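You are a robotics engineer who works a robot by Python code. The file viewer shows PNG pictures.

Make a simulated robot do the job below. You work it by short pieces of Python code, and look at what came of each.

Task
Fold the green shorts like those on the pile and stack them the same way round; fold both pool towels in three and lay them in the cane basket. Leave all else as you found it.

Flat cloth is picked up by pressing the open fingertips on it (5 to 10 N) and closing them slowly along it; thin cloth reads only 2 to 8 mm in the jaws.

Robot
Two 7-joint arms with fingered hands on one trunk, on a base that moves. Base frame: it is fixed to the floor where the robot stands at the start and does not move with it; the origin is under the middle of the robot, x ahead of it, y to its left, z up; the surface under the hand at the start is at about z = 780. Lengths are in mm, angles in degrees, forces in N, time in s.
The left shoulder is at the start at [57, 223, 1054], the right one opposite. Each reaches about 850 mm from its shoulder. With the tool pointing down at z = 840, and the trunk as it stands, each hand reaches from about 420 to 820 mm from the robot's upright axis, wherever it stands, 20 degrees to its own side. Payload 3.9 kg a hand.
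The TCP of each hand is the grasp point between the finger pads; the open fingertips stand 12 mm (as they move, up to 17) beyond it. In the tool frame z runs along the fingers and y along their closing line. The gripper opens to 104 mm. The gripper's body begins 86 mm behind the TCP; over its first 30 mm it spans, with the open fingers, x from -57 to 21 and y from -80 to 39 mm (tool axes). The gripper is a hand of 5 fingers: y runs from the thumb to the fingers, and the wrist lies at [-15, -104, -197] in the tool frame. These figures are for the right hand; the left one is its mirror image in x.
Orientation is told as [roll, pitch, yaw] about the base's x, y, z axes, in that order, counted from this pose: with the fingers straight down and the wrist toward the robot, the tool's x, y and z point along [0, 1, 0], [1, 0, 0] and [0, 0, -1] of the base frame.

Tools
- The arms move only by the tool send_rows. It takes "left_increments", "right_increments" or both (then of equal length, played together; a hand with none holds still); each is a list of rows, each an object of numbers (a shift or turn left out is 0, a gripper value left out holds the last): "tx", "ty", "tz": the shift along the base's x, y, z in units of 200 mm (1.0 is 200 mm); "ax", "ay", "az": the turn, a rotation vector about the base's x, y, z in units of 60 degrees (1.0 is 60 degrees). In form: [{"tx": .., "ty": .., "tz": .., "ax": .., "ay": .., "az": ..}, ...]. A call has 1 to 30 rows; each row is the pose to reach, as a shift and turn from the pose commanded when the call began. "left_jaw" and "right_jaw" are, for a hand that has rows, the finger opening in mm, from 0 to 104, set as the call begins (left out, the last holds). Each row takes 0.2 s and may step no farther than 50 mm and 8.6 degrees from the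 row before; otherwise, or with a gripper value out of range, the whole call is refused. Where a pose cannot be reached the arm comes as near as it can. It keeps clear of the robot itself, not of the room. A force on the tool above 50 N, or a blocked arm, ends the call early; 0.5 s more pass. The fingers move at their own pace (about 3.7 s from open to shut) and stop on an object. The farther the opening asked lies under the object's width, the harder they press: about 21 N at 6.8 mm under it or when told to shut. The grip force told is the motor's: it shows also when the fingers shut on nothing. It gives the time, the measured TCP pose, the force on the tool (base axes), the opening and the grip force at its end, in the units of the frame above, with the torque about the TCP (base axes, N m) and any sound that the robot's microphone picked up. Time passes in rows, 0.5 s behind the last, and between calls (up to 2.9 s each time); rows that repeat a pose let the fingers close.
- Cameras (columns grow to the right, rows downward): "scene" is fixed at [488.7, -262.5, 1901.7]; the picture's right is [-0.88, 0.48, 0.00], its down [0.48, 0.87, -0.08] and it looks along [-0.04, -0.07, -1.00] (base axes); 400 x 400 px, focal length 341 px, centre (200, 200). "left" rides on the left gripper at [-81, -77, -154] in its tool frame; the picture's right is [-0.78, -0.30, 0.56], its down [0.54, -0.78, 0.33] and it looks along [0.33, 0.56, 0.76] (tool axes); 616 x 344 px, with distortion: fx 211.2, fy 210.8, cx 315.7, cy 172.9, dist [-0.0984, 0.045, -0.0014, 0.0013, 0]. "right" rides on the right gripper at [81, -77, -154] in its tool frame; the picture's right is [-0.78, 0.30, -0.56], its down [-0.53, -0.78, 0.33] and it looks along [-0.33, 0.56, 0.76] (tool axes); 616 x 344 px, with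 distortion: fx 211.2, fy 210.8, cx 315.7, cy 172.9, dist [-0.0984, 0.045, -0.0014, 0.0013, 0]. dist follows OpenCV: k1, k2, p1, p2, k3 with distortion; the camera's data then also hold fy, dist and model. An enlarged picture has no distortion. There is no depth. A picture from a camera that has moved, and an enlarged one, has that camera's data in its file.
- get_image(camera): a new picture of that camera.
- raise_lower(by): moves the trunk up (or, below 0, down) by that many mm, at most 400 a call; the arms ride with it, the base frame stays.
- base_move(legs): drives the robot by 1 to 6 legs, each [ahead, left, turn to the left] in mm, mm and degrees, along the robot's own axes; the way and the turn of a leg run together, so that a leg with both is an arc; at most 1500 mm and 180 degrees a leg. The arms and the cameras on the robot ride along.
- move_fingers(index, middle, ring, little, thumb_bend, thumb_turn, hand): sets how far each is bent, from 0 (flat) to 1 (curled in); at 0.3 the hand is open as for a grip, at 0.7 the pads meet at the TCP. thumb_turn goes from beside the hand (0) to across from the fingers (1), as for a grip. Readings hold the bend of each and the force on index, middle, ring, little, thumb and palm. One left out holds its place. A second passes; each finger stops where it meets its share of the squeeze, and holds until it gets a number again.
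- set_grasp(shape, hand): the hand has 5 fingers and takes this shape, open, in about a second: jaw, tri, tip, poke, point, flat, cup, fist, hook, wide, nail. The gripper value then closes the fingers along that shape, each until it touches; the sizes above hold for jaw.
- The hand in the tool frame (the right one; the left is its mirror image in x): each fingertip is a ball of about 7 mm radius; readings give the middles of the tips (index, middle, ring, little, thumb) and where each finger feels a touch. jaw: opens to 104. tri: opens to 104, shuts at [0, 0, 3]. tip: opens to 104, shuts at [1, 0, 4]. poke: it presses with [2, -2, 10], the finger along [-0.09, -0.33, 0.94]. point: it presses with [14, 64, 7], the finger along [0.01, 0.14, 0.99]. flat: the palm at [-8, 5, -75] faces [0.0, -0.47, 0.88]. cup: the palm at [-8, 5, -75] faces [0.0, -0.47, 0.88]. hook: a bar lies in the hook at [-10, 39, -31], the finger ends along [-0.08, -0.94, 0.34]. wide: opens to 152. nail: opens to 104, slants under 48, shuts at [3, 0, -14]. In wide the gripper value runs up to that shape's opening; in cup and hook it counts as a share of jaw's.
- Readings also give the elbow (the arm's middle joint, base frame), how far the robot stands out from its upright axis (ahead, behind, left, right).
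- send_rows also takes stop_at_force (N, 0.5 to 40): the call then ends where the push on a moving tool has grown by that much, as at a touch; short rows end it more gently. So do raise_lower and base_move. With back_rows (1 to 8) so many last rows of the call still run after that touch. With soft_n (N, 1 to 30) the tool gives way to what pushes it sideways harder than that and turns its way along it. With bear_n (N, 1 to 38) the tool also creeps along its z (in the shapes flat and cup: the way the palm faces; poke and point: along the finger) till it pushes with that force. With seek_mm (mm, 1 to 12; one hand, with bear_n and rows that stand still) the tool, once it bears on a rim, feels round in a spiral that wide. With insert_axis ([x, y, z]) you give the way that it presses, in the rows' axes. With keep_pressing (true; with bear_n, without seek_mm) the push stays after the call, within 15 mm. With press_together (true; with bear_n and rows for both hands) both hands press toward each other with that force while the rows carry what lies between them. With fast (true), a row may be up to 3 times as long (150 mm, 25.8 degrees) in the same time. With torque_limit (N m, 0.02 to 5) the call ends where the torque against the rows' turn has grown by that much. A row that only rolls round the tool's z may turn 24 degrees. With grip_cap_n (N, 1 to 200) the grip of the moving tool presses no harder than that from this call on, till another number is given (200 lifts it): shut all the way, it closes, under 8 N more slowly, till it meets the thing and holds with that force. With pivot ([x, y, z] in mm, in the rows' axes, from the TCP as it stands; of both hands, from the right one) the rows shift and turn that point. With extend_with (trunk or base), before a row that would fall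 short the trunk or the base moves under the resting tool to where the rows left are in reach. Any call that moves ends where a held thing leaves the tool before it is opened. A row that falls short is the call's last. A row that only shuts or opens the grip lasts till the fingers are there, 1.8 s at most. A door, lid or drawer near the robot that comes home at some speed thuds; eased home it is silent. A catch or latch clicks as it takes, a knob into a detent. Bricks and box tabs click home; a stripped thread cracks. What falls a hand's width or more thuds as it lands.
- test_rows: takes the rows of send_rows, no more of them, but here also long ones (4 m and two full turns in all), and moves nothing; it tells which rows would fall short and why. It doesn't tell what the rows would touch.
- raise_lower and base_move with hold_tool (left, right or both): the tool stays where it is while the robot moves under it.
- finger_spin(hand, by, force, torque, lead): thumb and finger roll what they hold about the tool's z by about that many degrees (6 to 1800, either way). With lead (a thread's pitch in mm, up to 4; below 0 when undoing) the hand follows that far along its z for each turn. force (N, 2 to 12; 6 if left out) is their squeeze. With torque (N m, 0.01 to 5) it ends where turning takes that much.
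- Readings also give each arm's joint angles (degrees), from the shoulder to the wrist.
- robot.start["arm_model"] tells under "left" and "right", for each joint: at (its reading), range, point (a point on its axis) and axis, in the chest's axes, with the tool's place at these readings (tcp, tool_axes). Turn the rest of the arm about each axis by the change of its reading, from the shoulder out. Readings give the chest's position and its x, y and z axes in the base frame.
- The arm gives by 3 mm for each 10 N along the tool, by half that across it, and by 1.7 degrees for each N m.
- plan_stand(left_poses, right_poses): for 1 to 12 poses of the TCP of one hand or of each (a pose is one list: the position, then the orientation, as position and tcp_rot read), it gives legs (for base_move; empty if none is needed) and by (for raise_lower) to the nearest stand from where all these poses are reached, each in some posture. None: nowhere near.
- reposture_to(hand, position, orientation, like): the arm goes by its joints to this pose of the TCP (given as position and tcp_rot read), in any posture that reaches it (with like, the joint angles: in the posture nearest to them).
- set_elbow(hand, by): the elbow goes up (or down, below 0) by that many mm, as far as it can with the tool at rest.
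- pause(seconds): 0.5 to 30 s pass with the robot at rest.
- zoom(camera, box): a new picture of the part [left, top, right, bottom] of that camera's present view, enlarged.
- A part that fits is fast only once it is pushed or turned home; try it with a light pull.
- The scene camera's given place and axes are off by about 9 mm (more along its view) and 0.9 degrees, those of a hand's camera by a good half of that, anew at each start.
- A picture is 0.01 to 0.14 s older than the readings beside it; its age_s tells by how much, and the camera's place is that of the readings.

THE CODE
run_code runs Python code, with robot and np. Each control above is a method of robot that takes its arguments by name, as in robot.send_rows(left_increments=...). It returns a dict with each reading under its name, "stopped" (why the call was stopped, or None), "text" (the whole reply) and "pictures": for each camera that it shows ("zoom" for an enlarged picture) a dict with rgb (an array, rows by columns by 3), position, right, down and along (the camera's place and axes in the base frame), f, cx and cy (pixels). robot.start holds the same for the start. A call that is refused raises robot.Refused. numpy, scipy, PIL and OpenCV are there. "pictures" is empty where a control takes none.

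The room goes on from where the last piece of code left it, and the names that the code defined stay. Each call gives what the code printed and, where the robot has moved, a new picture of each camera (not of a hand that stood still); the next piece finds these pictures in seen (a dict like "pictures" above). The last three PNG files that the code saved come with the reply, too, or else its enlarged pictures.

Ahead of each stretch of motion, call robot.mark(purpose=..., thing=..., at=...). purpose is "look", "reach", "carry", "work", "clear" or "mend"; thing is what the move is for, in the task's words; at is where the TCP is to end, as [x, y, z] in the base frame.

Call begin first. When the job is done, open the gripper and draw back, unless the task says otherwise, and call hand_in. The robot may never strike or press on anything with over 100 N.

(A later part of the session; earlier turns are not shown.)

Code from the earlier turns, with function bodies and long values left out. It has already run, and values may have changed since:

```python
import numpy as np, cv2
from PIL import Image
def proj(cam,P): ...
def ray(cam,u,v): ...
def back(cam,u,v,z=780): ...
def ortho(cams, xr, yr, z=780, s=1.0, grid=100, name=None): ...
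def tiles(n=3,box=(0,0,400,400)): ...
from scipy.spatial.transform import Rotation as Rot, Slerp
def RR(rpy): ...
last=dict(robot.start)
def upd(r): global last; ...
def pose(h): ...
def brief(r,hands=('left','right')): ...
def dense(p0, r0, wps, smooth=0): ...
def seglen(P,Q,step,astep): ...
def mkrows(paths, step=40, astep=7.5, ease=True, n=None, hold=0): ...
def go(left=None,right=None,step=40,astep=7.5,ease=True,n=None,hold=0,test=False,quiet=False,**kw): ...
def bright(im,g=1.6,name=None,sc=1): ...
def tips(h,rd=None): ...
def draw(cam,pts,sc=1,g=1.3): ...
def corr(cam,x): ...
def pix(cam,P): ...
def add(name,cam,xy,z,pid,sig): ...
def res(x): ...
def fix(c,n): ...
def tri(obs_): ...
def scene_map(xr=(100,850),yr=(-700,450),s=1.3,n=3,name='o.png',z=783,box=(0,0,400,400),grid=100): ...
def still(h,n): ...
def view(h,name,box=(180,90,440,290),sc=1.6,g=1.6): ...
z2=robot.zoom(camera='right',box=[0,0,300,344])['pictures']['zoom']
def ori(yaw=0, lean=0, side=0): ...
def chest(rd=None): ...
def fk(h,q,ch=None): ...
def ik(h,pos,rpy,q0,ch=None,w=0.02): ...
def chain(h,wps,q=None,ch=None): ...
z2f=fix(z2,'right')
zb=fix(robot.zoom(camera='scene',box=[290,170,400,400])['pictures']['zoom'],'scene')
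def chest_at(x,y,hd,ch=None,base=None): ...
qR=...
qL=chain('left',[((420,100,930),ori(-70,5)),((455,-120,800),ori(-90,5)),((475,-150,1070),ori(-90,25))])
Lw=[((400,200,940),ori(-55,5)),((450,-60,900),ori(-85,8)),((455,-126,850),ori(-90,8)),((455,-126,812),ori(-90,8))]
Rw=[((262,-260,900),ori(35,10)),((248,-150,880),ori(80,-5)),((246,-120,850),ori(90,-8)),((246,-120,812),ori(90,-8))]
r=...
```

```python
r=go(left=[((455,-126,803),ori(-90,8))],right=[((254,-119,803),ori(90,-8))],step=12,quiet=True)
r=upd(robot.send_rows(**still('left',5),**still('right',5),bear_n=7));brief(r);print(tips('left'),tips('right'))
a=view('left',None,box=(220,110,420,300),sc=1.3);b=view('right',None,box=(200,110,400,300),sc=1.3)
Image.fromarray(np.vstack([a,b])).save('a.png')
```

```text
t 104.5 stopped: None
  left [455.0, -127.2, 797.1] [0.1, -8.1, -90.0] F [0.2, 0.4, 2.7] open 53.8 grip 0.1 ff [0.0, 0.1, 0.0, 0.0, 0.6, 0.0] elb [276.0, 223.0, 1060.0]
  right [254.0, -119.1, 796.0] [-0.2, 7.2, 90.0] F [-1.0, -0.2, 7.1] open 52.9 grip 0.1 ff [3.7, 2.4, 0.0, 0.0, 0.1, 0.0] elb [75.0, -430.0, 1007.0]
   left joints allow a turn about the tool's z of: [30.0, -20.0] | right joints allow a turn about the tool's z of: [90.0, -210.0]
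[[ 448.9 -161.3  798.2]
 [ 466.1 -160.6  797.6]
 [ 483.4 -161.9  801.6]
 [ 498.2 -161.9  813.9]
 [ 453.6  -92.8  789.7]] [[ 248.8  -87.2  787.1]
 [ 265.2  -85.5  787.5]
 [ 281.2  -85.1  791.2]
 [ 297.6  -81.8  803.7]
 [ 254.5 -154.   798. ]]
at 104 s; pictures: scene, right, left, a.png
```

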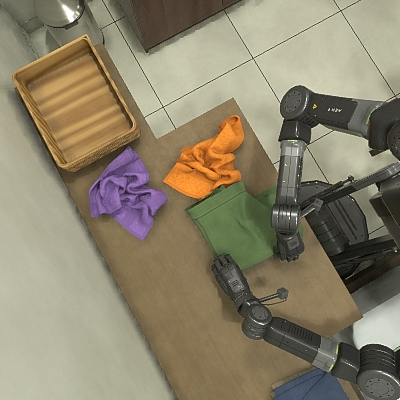

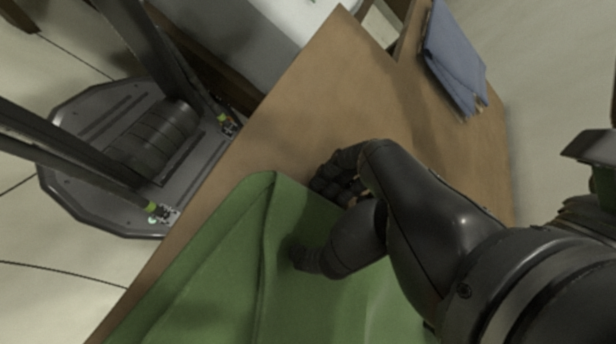

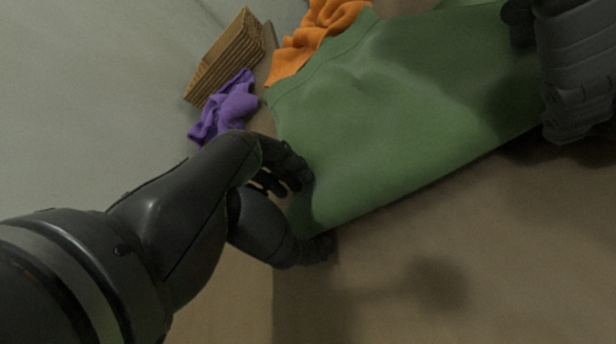

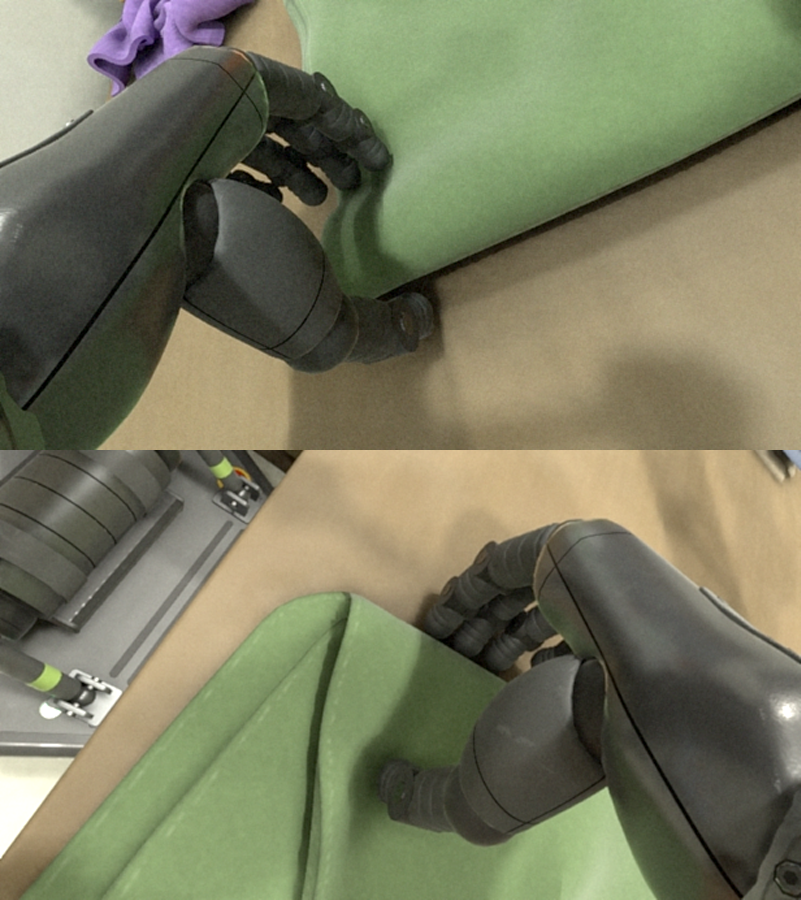

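```python
r=upd(robot.send_rows(left_increments=[dict(ax=4/60.)]*3,right_increments=[dict(ax=3/60.)]*3,bear_n=7));brief(r);print(tips('left')[[0,1,4]],tips('right')[[0,1,4]])
r=upd(robot.send_rows(**still('left',11),**still('right',11),left_jaw=0,right_jaw=0,bear_n=6));brief(r);print(r['left_fingertips'],r['right_fingertips'])
a=view('left',None,box=(200,60,480,300),sc=1.4);b=view('right',None,box=(160,110,400,320),sc=1.4)
Image.fromarray(np.vstack([a,b])).save('a.png')
```

```text
t 105.6 stopped: None
  left [454.6, -127.7, 796.4] [-0.2, -4.2, -90.0] F [-0.5, 0.2, 5.2] open 53.8 grip 0.0 ff [0.1, 0.0, 0.0, 0.0, 0.0, 0.1] elb [282.0, 214.0, 1068.0]
  right [254.0, -119.6, 795.2] [-0.3, 5.1, 90.0] F [0.1, 0.7, 4.9] open 54.6 grip 0.1 ff [0.3, 0.0, 0.1, 0.0, 0.0, 0.0] elb [70.0, -434.0, 1010.0]
   left joints allow a turn about the tool's z of: [30.0, -110.0] | right joints allow a turn about the tool's z of: [90.0, -220.0]
[[ 448.5 -161.8  795.2]
 [ 465.7 -161.   794.6]
 [ 453.2  -92.9  791.3]] [[ 247.9  -84.9  788.6]
 [ 265.   -85.4  788.6]
 [ 254.5 -154.6  795.9]]
t 110.5 stopped: None
  left [455.2, -128.3, 800.3] [-0.2, -4.1, -89.9] F [0.2, -1.1, 6.6] open 7.6 grip 21.2 ff [0.0, 0.1, 0.0, 0.1, 0.1, 0.0] elb [283.0, 215.0, 1070.0]
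  right [255.0, -119.3, 797.0] [-0.3, 4.9, 90.1] F [1.9, 0.7, 5.9] open 3.1 grip 21.1 ff [0.0, 0.0, 0.0, 0.1, 0.1, 0.1] elb [71.0, -435.0, 1010.0]
   left joints allow a turn about the tool's z of: [30.0, -110.0] | right joints allow a turn about the tool's z of: [90.0, -220.0]
[[-7.8, 10.8, 3.9], [9.8, 10.6, 3.2], [27.8, 7.0, 0.8], [42.2, 6.3, -12.7], [-1.4, -8.1, 2.0]] [[6.6, -0.2, 3.7], [-6.4, 0.2, 3.8], [-27.0, 0.8, 0.3], [-43.3, 1.9, -11.6], [-0.2, -19.5, 2.0]]
at 111 s; pictures: scene, right, left, a.png
```

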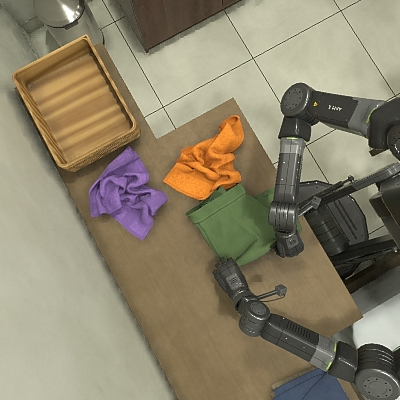

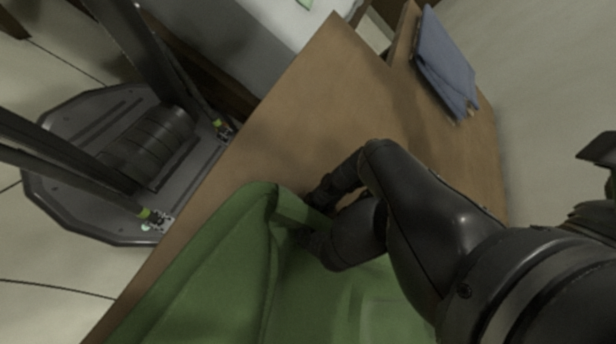

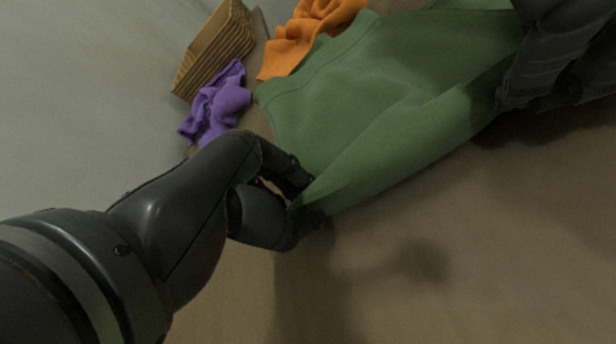

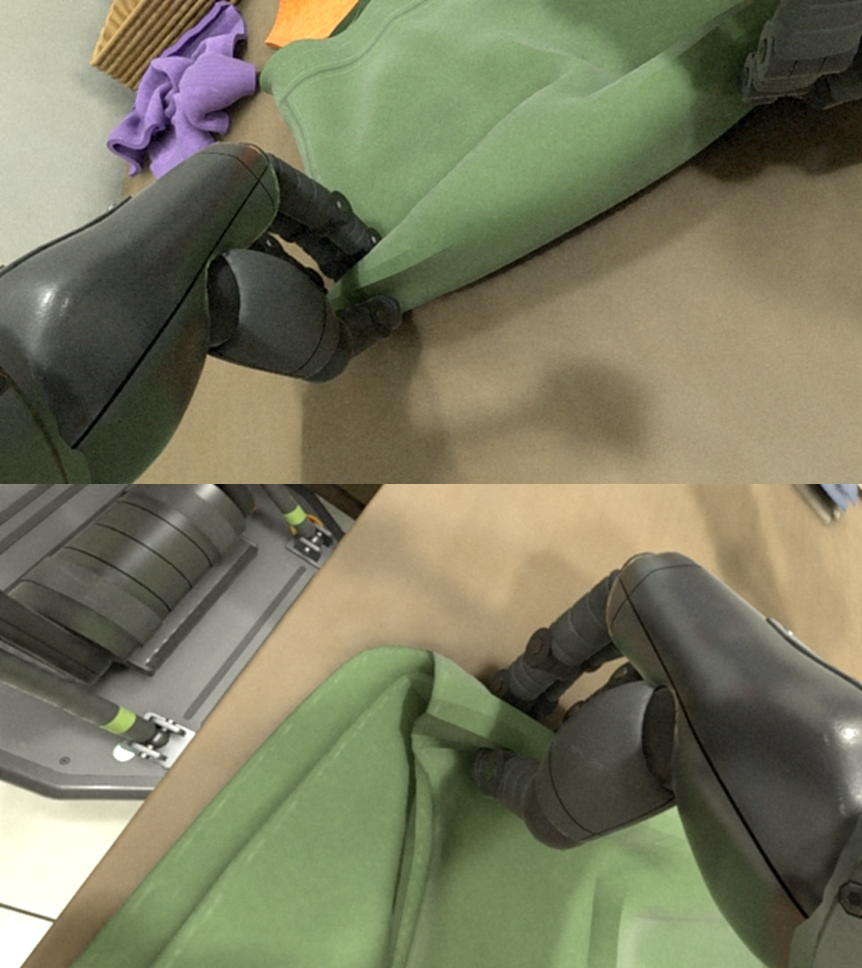

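```python
robot.mark(purpose='carry',thing='green shorts',at=[456,-135,865])
r=go(left=[((456,-137,865),ori(-90,10))],right=[((254,-130,862),ori(90,-10))],step=20)
a=view('left',None,box=(200,0,616,300),sc=1.4);b=view('right',None,box=(130,110,400,344),sc=1.4)
Image.fromarray(np.vstack([a,b])).save('a.png')
```

```text
t 112.0 stopped: None
  left [456.5, -135.3, 862.3] [0.0, -9.7, -90.0] F [-1.0, -0.4, 0.5] open 3.9 grip 21.0 ff [0.0, 0.0, 0.0, 0.0, 0.0, 0.0] elb [289.0, 242.0, 1081.0]
  right [253.2, -131.4, 859.0] [0.3, 9.6, 89.8] F [1.7, 0.2, -0.8] open 2.2 grip 21.2 ff [0.0, 0.0, 0.0, 0.0, 0.1, 0.0] elb [93.0, -443.0, 1025.0]
   left joints allow a turn about the tool's z of: [50.0, -130.0] | right joints allow a turn about the tool's z of: [120.0, -220.0]
at 112 s; pictures: scene, right, left, a.png
```

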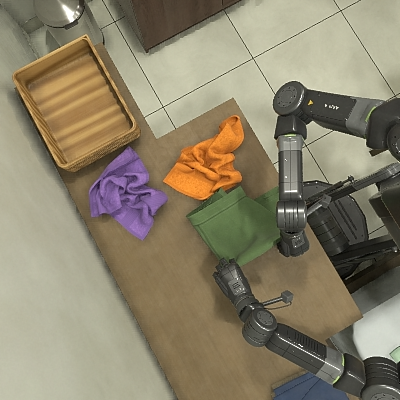

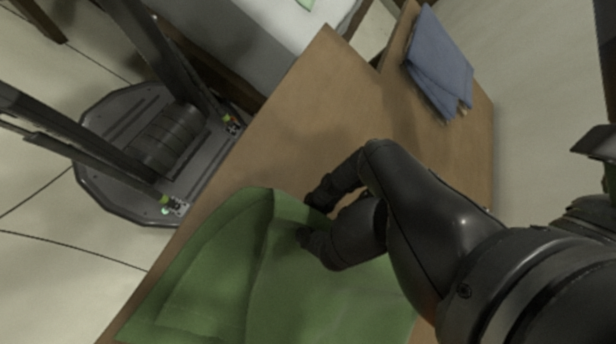

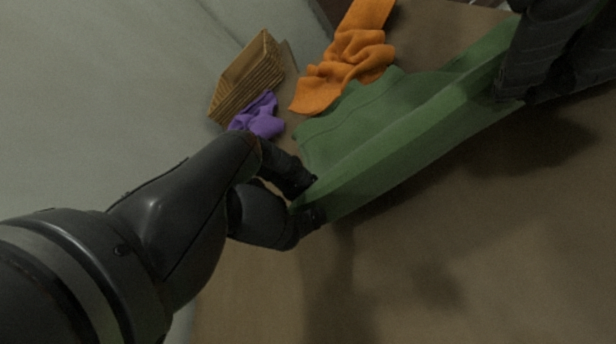

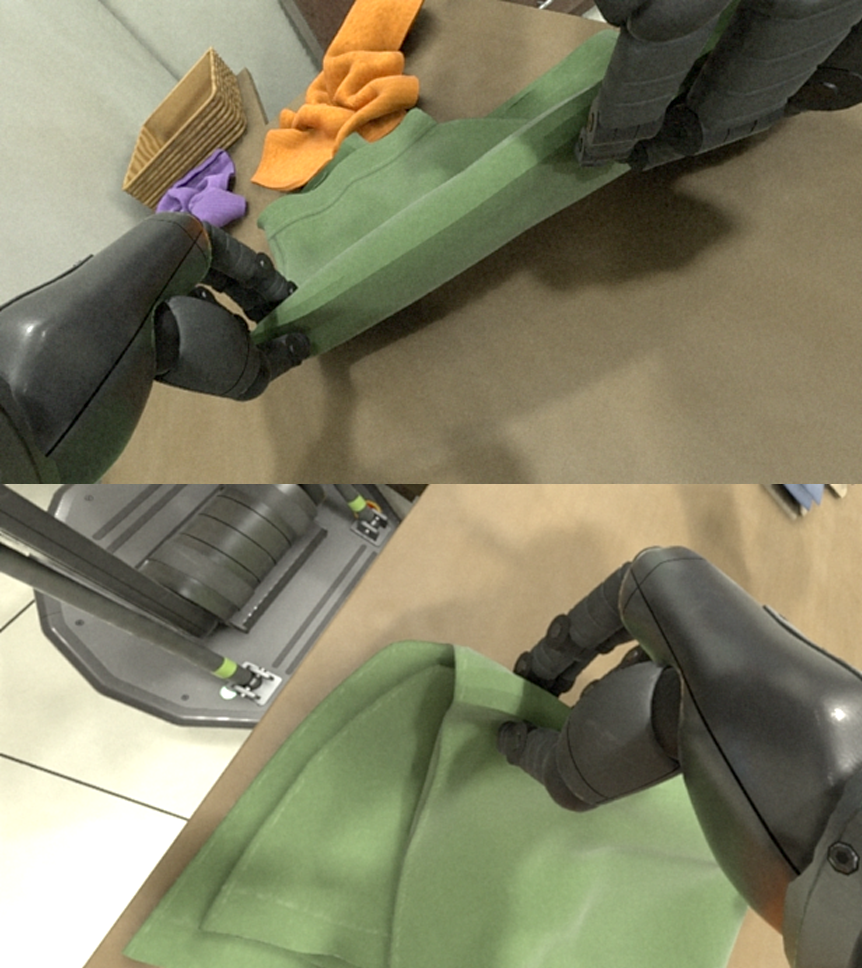

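```python
Lw=[((460,-150,960),ori(-90,15)),((464,-140,1085),ori(-90,15))];Rw=[((257,-145,957),ori(90,-15)),((261,-135,1083),ori(90,-15))]
r=go(left=Lw,right=Rw,step=28,test=True)
if 'short' not in r['text']:
    r=go(left=Lw,right=Rw,step=28)
    a=view('left',None,box=(200,0,616,300),sc=1.4);b=view('right',None,box=(100,110,400,344),sc=1.4)
    Image.fromarray(np.vstack([a,b])).save('a.png')
```

```text
every row is in reach
left fingertips at the last pose, as now bent (base frame): [[453.0, -151.0, 1083.0], [473.0, -151.0, 1084.0], [491.0, -146.0, 1085.0], [505.0, -142.0, 1098.0], [460.0, -132.0, 1081.0]]
right fingertips at the last pose, as now bent (base frame): [[254.0, -135.0, 1080.0], [268.0, -136.0, 1079.0], [289.0, -134.0, 1082.0], [304.0, -129.0, 1094.0], [261.0, -153.0, 1086.0]]
t 114.6 stopped: None
  left [463.9, -140.7, 1085.4] [-0.1, -15.1, -89.9] F [-1.4, -0.2, -0.4] open 3.1 grip 21.0 ff [0.0, 0.0, 0.0, 0.1, 0.1, 0.1] elb [328.0, 267.0, 1179.0]
  right [261.3, -134.6, 1083.1] [0.1, 15.1, 89.9] F [2.0, 0.2, -1.5] open 2.0 grip 20.9 ff [0.0, 0.0, 0.0, 0.1, 0.0, 0.0] elb [233.0, -439.0, 1146.0]
   left joints allow a turn about the tool's z of: [70.0, -180.0] | right joints allow a turn about the tool's z of: [20.0, -190.0]
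at 115 s; pictures: scene, right, left, a.png
```

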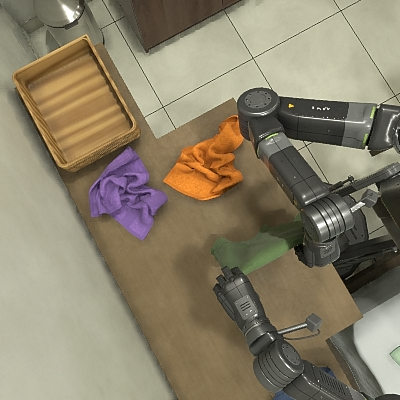

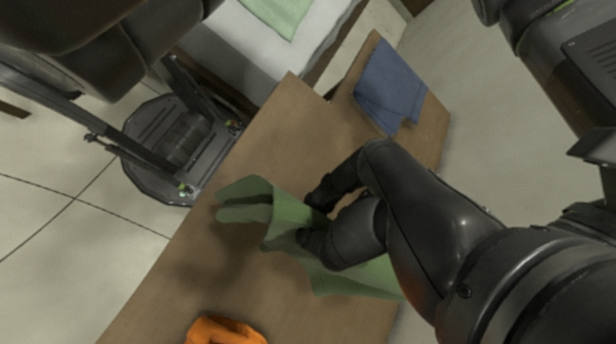

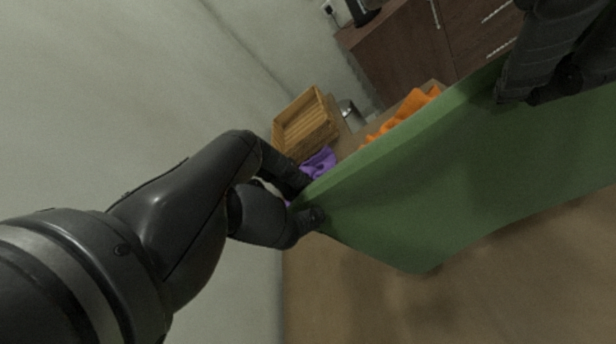

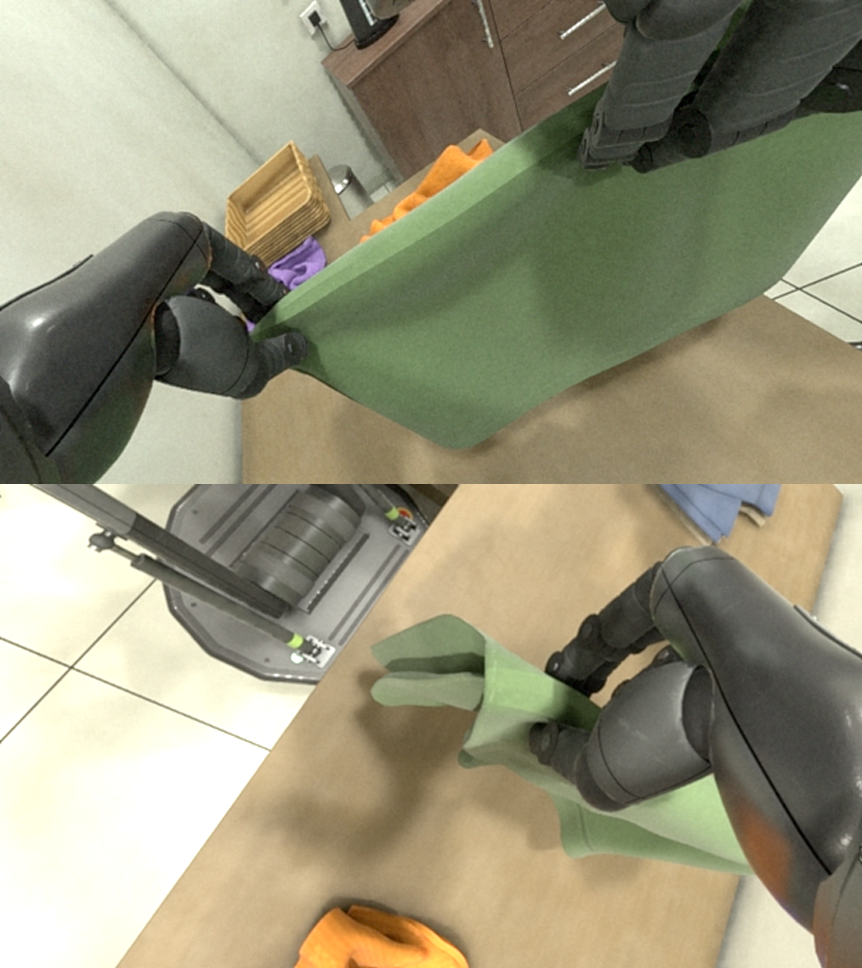

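```python
robot.mark(purpose='carry',thing='green shorts',at=[570,538,1075])
r=upd(robot.base_move(legs=[[110,-58,40]]));brief(r);print(r['robot x, y, heading'],r['stands out'])
```

```text
t 117.3 stopped: None
  left [566.4, 173.4, 1084.3] [-0.1, -15.1, -49.8] F [0.2, -0.4, -0.8] open 0.8 grip 21.1 ff [0.0, 0.0, 0.0, 0.0, 0.0, 0.0] elb [198.0, 398.0, 1179.0]
  right [407.4, 47.7, 1082.5] [0.1, 15.1, 129.9] F [0.6, 1.1, -1.5] open 2.0 grip 21.1 ff [0.1, 0.1, 0.0, 0.0, 0.0, 0.0] elb [581.0, -204.0, 1146.0]
   
[120.3, -15.7, 40.1] [530.0, 320.0, 340.0, 520.0]
at 117 s; pictures: scene, right, left
```

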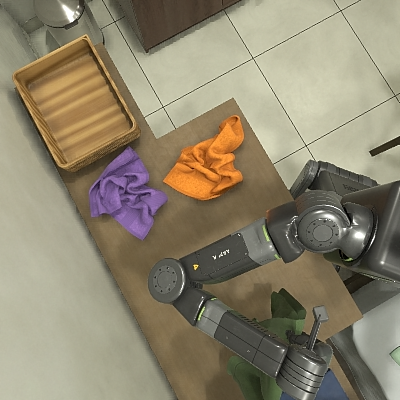

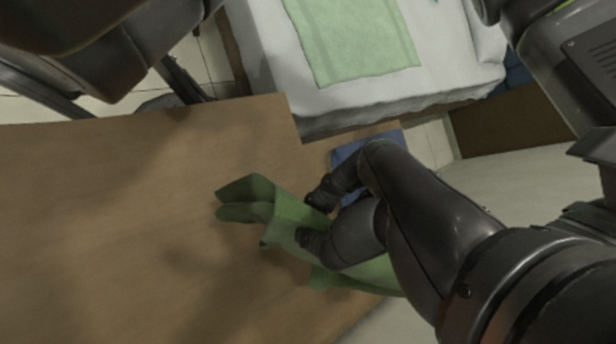

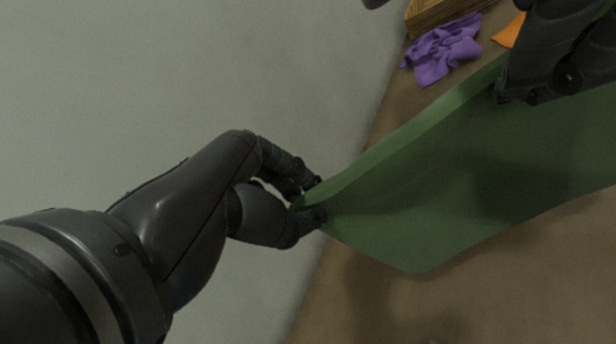

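```python
def pair(mx,my,z,ang,lean,d=202):
    # ang: heading of the way the waist points (0 = +x); left hand at the centre fold
    f=np.array([np.cos(np.radians(ang)),np.sin(np.radians(ang))]);l=np.array([-f[1],f[0]])
    m=np.array([mx,my])
    pl=m+l*d/2;pr=m-l*d/2-f*7
    return ((pl[0],pl[1],z),ori(ang,lean)),((pr[0],pr[1],z-1),ori(ang+180,-lean))
W=[pair(540,215,1082,-33,17),pair(585,330,1078,-15,19),pair(605,436,1068,0,20)]
W2=[pair(575,436,1040,0,25),pair(520,436,985,0,30),pair(450,436,915,0,32),pair(392,436,862,0,32),pair(365,436,832,0,28)]
r=go(left=[w[0] for w in W+W2],right=[w[1] for w in W+W2],step=45,test=True)
if 'short' not in r['text']:
    r=go(left=[w[0] for w in W],right=[w[1] for w in W],step=30,astep=5)
```

```text
right hand would fall short: row 9 (row 9: the arm is stretched; short by 5.0 mm and 1.0 degrees; another posture of the arm reaches the last pose; with extend_with the robot looks for a place from which the rows are in reach)
left fingertips at the last pose, as now bent (base frame): [[373.0, 523.0, 832.0], [375.0, 547.0, 833.0], [367.0, 564.0, 833.0], [361.0, 578.0, 844.0], [357.0, 533.0, 825.0]]
right fingertips at the last pose, as now bent (base frame): [[358.0, 327.0, 828.0], [359.0, 341.0, 828.0], [356.0, 362.0, 830.0], [349.0, 377.0, 841.0], [374.0, 333.0, 838.0]]
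at 120 s; pictures: scene
```

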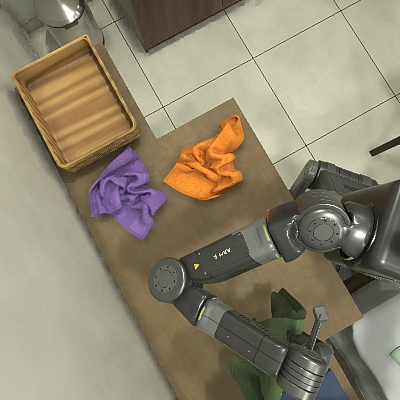

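```python
W=[pair(540,215,1082,-33,20),pair(583,330,1078,-15,27),pair(598,436,1068,0,32)]
W2=[pair(570,436,1040,0,33),pair(520,436,985,0,33),pair(450,436,915,0,33),pair(392,436,862,0,32),pair(365,436,832,0,28)]
r=go(left=[w[0] for w in W+W2],right=[w[1] for w in W+W2],step=45,test=True)
if 'short' not in r['text']:
    r=go(left=[w[0] for w in W],right=[w[1] for w in W],step=30,astep=5)
    a=view('left',None,box=(200,0,616,344),sc=1.4);b=view('right',None,box=(100,60,450,344),sc=1.4)
    Image.fromarray(np.vstack([a,b])).save('a.png')
```

```text
every row is in reach
left fingertips at the last pose, as now bent (base frame): [[373.0, 523.0, 832.0], [375.0, 547.0, 833.0], [367.0, 564.0, 833.0], [361.0, 578.0, 844.0], [357.0, 533.0, 825.0]]
right fingertips at the last pose, as now bent (base frame): [[358.0, 327.0, 828.0], [359.0, 341.0, 828.0], [356.0, 362.0, 830.0], [349.0, 377.0, 841.0], [374.0, 333.0, 838.0]]
t 123.4 stopped: None
  left [595.7, 538.7, 1067.3] [0.3, -31.9, 0.0] F [0.5, -2.0, -0.2] open 0.3 grip 20.8 ff [0.0, 0.0, 0.0, 0.0, 0.0, 0.0] elb [118.0, 443.0, 1155.0]
  right [588.9, 336.6, 1067.4] [0.2, 32.2, -179.6] F [0.3, 3.0, -1.5] open 2.0 grip 20.9 ff [0.0, 0.0, 0.0, 0.1, 0.1, 0.0] elb [499.0, 55.0, 1261.0]
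   left joints allow a turn about the tool's z of: [30.0, 0.0] | right joints allow a turn about the tool's z of: [180.0, -10.0]
at 124 s; pictures: scene, right, left, a.png
```

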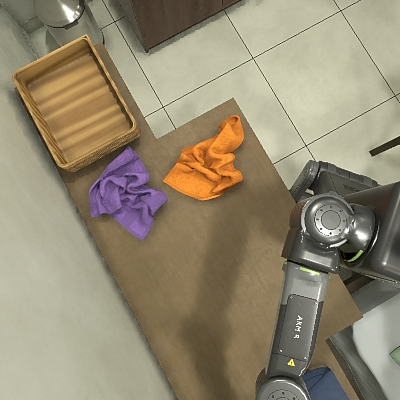

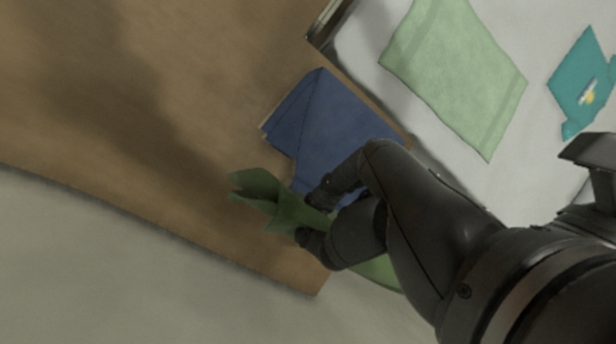

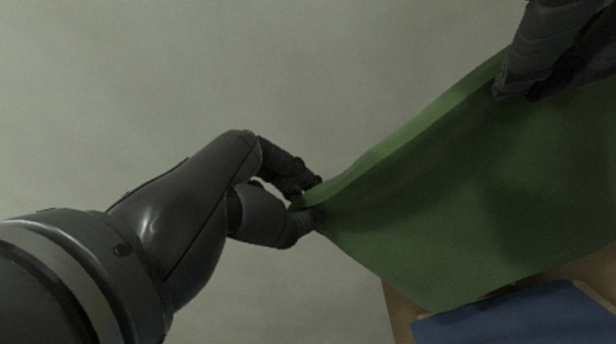

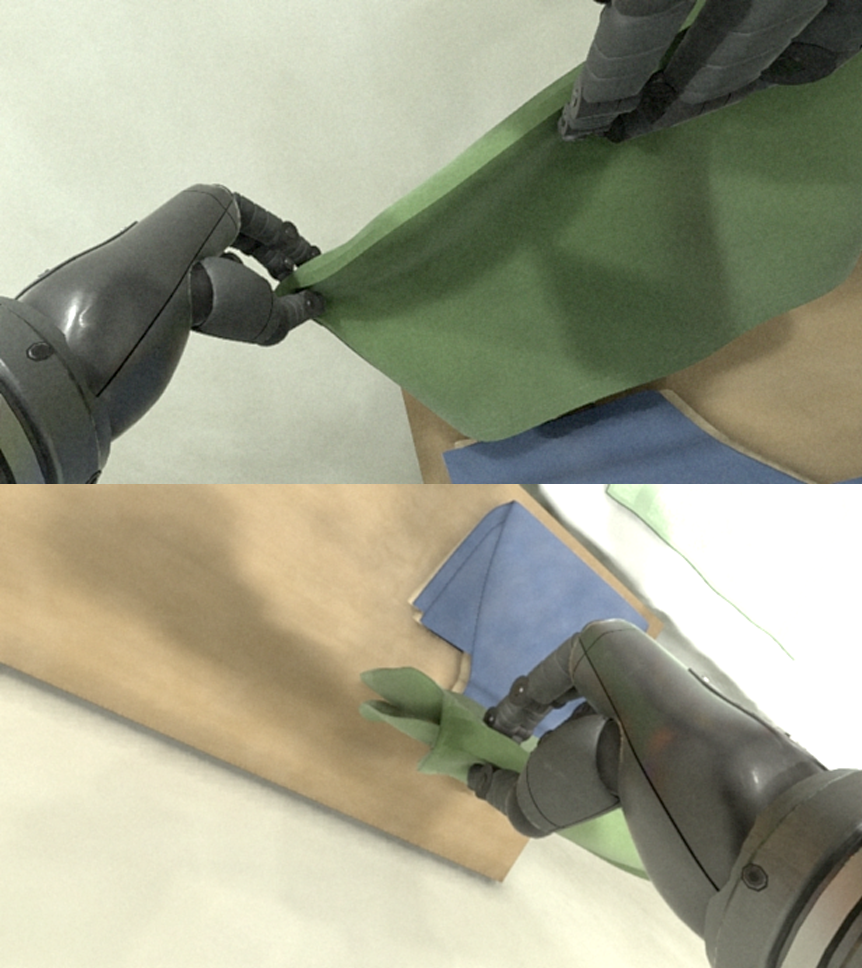

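```python
robot.mark(purpose='carry',thing='green shorts',at=[378,537,840])
W2=[pair(558,436,1054,0,33),pair(520,436,1008,0,33),pair(458,436,930,0,34),pair(405,436,868,0,35),pair(380,436,842,0,35)]
r=go(left=[w[0] for w in W2],right=[w[1] for w in W2],step=26,astep=5)
a=view('left',None,box=(200,0,616,344),sc=1.4);b=view('right',None,box=(50,0,450,344),sc=1.4)
Image.fromarray(np.vstack([a,b])).save('a.png')
```

```text
t 127.1 stopped: None
  left [379.0, 536.3, 843.9] [-0.1, -35.3, 0.0] F [0.3, -1.5, 2.4] open 0.3 grip 20.7 ff [0.0, 0.1, 0.1, 0.0, 0.0, 0.0] elb [-64.0, 386.0, 1020.0]
  right [372.1, 334.8, 840.8] [-0.2, 35.0, 179.5] F [-0.3, 1.5, 0.2] open 2.0 grip 21.7 ff [0.1, 0.1, 0.0, 0.0, 0.0, 0.0] elb [445.0, 69.0, 1131.0]
   left joints allow a turn about the tool's z of: [130.0, -20.0] | right joints allow a turn about the tool's z of: [140.0, -20.0]
at 127 s; pictures: scene, right, left, a.png
```

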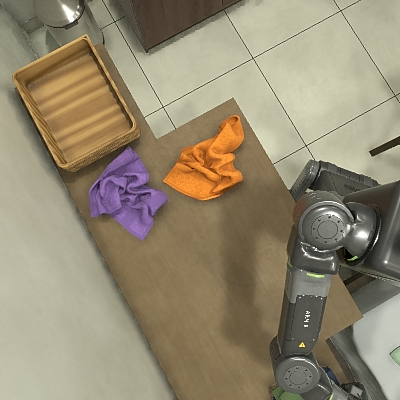

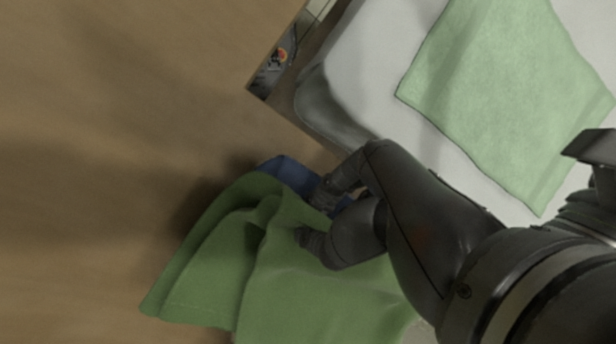

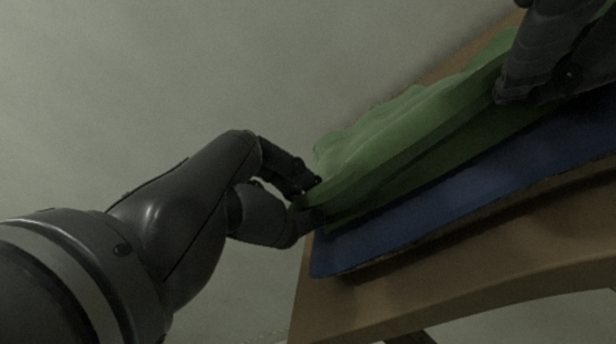

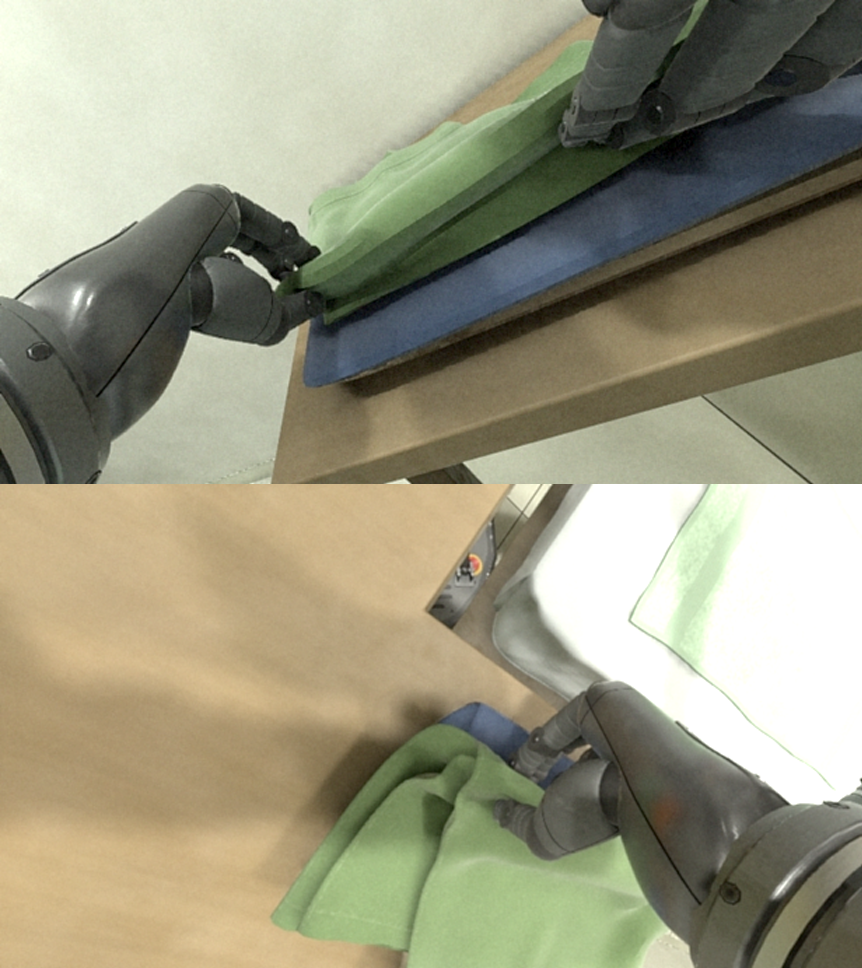

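```python
R2=[fix(robot.zoom(camera='right',box=b)['pictures']['zoom'],'right') for b in ([0,0,616,344],[110,130,350,344])]
o1=ortho(R2,(290,650),(180,620),z=805,s=1.8,grid=50)
L2=[fix(robot.zoom(camera='left',box=b)['pictures']['zoom'],'left') for b in ([0,0,616,344],[280,60,616,300])]
o2=ortho(L2,(290,650),(180,620),z=803,s=1.8,grid=50)
bright(np.hstack([o1,o2]),1.6,'o.png');
```

```text
at 127 s; pictures: o.png
```

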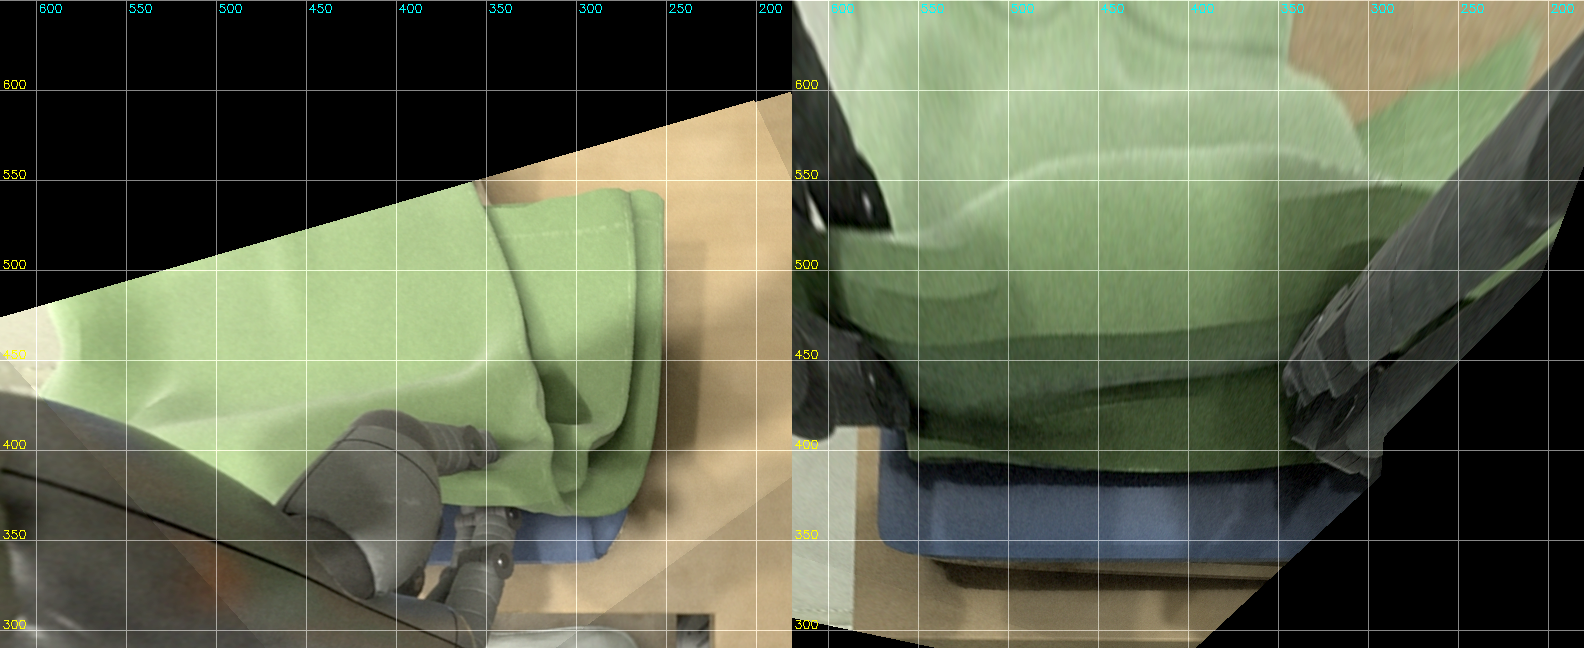

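```python
W=[pair(361,437,829,0,35)]
r=go(left=[w[0] for w in W],right=[w[1] for w in W],step=10,quiet=True)
robot.mark(purpose='clear',thing='green shorts',at=[315,538,850])
W=[pair(360,437,828,0,35),pair(357,437,829,0,35),pair(318,437,845,0,35)]
r=go(left=[w[0] for w in W],right=[w[1] for w in W],n=9,ease=False,left_jaw=42,right_jaw=42)
a=view('left',None,box=(200,0,616,344),sc=1.4);b=view('right',None,box=(50,60,450,344),sc=1.4)
Image.fromarray(np.vstack([a,b])).save('a.png')
```

```text
t 131.4 stopped: None
  left [317.5, 537.3, 841.6] [-0.1, -34.4, 0.1] F [0.1, 0.1, 0.6] open 43.4 grip 0.0 ff [0.0, 0.0, 0.0, 0.0, 0.0, 0.1] elb [-116.0, 379.0, 1030.0]
  right [311.2, 334.0, 843.0] [0.0, 34.9, -179.9] F [0.2, 0.7, -0.3] open 42.0 grip 0.0 ff [0.1, 0.0, 0.1, 0.0, 0.0, 0.0] elb [417.0, 78.0, 1114.0]
   left joints allow a turn about the tool's z of: [130.0, -60.0] | right joints allow a turn about the tool's z of: [120.0, -10.0]
at 131 s; pictures: scene, right, left, a.png
```

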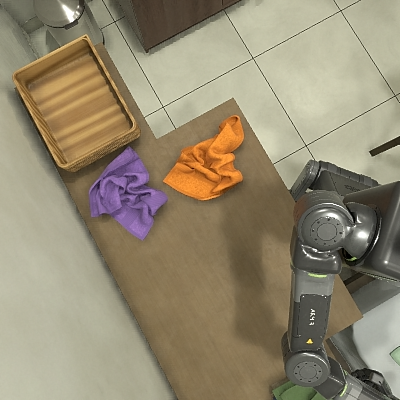

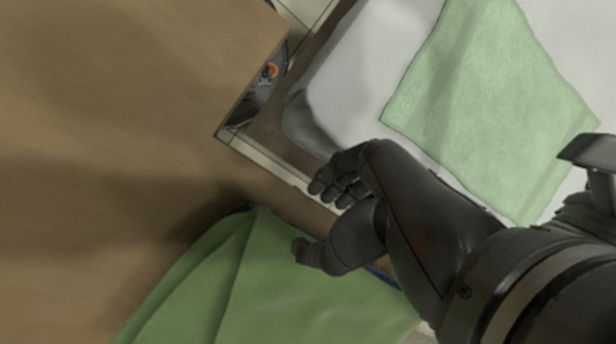

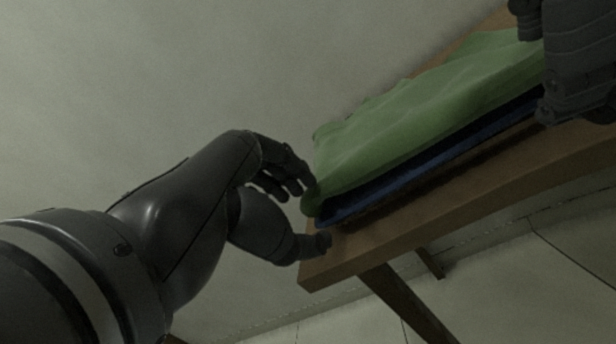

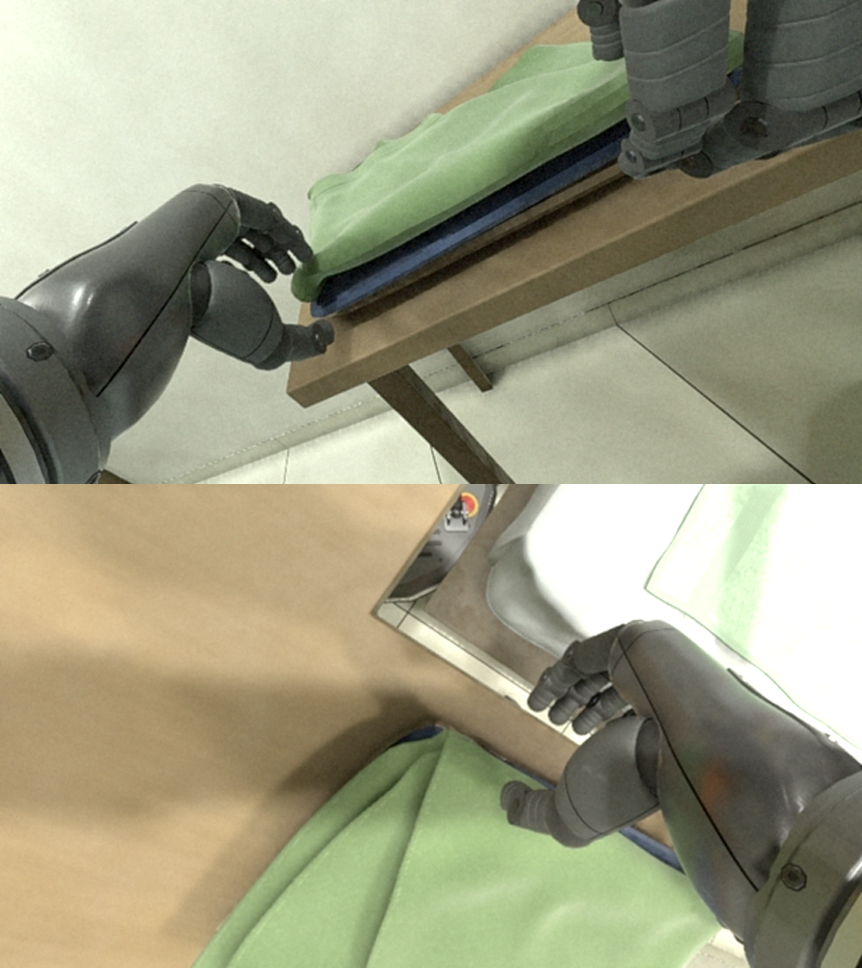

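```python
robot.mark(purpose='clear',thing='green shorts',at=[440,470,1030])
Lw=[((325,530,920),ori(0,22)),((440,470,1030),(14,0,0))]
Rw=[((320,290,920),ori(165,-25)),((470,60,1000),ori(100,0))]
r=go(left=Lw,right=Rw,test=True)
if 'short' not in r['text']:
    r=go(left=Lw,right=Rw)
    L2=[fix(robot.zoom(camera='left',box=b)['pictures']['zoom'],'left') for b in ([0,0,616,344],[320,20,616,190],[320,150,616,320])]
    o2=ortho(L2,(290,680),(180,630),z=812,s=2.2,grid=50)
    bright(o2,1.6,'o.png')
    view('right','b.png',box=(220,0,460,160),sc=1.6)
```

```text
every row is in reach
left fingertips at the last pose, as now bent (base frame): [[468.0, 465.0, 1025.0], [468.0, 481.0, 1029.0], [469.0, 496.0, 1036.0], [471.0, 507.0, 1052.0], [411.0, 470.0, 1027.0]]
right fingertips at the last pose, as now bent (base frame): [[460.0, 87.0, 996.0], [476.0, 90.0, 996.0], [492.0, 93.0, 1000.0], [506.0, 98.0, 1012.0], [475.0, 31.0, 997.0]]
t 135.2 stopped: None
  left [440.1, 468.8, 1030.4] [13.9, 0.0, -0.1] F [0.5, -0.1, 0.9] open 43.4 grip 0.0 ff [0.0, 0.0, 0.0, 0.0, 0.0, 0.0] elb [42.0, 468.0, 1154.0]
  right [470.4, 59.6, 999.7] [0.1, 0.0, 99.9] F [0.1, 0.1, 0.0] open 42.0 grip 0.1 ff [0.1, 0.0, 0.0, 0.0, 0.0, 0.0] elb [548.0, -340.0, 1174.0]
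   left joints allow a turn about the tool's z of: [160.0, -170.0] | right joints allow a turn about the tool's z of: [20.0, -200.0]
at 135 s; pictures: scene, right, left, o.png, b.png
```

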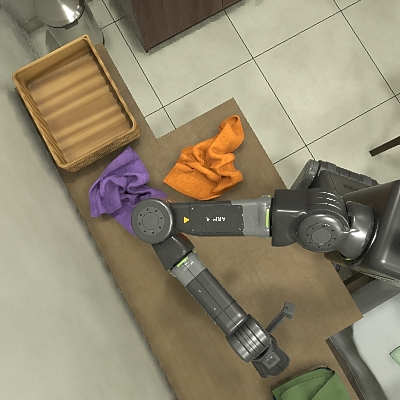

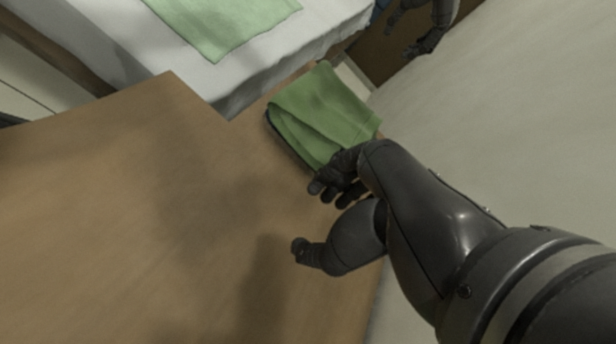

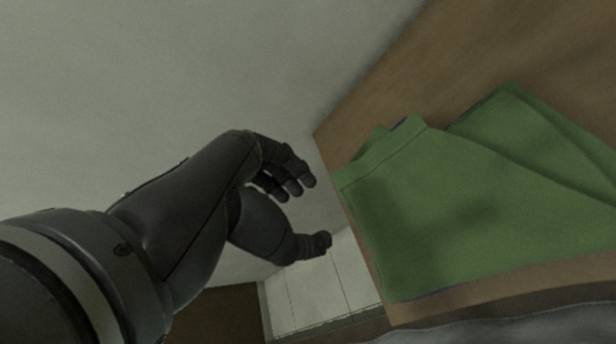

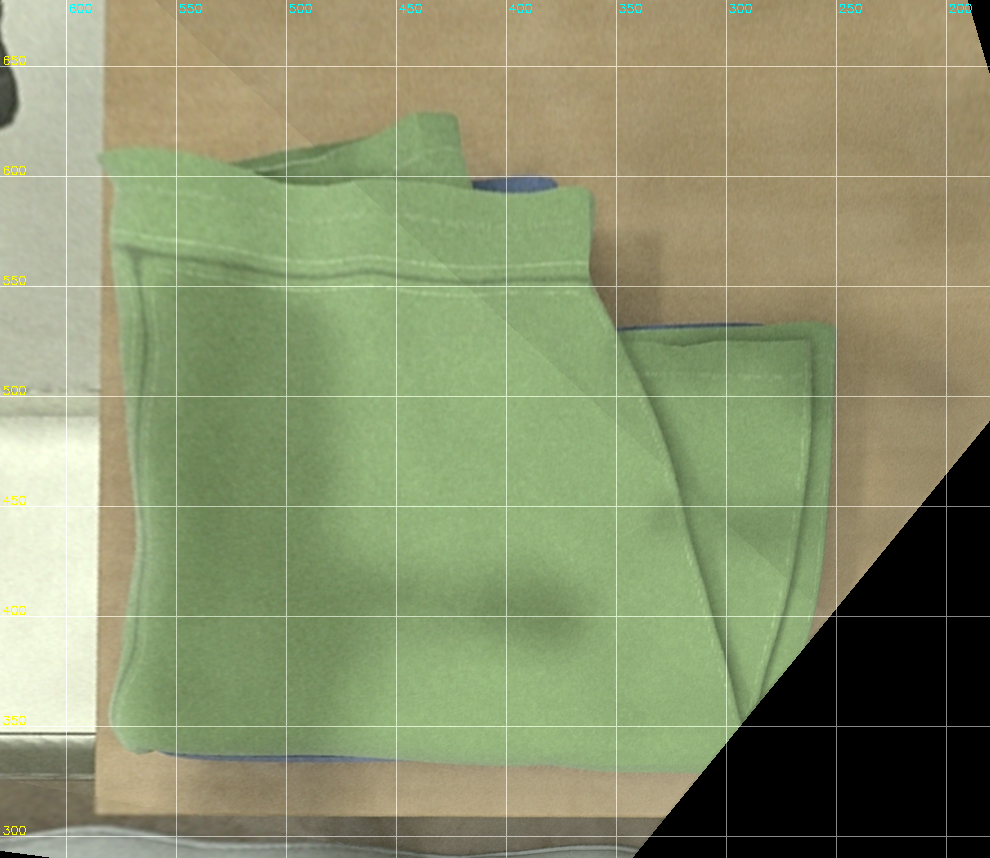

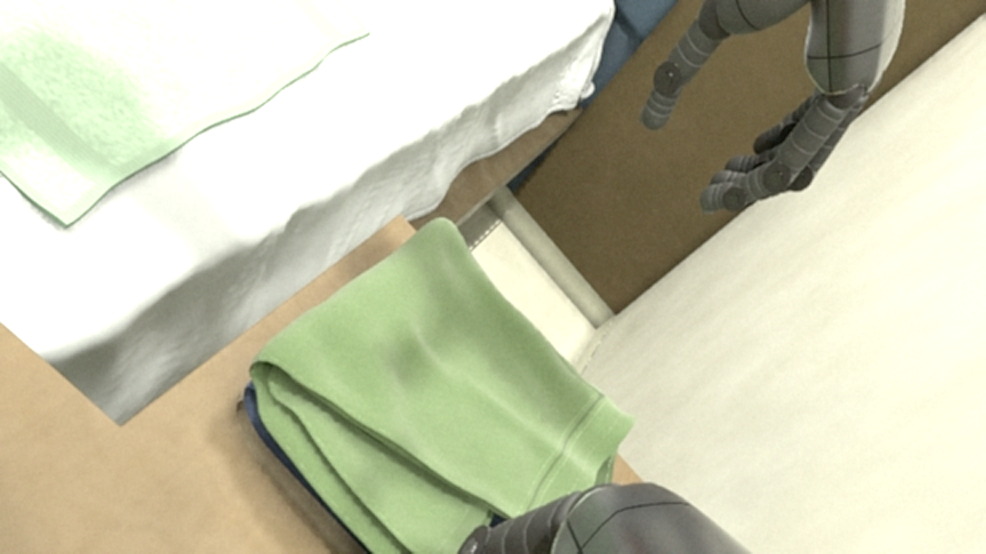

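```python
zl=fix(robot.zoom(camera='left',box=[325,95,455,200])['pictures']['zoom'],'left')
zr=fix(robot.zoom(camera='right',box=[320,95,420,160])['pictures']['zoom'],'right')
bright(zl['rgb'],1.7,'a.png',1.7);bright(zr['rgb'],1.5,'b.png',1.7);
```

```text
at 135 s; pictures: a.png, b.png
```

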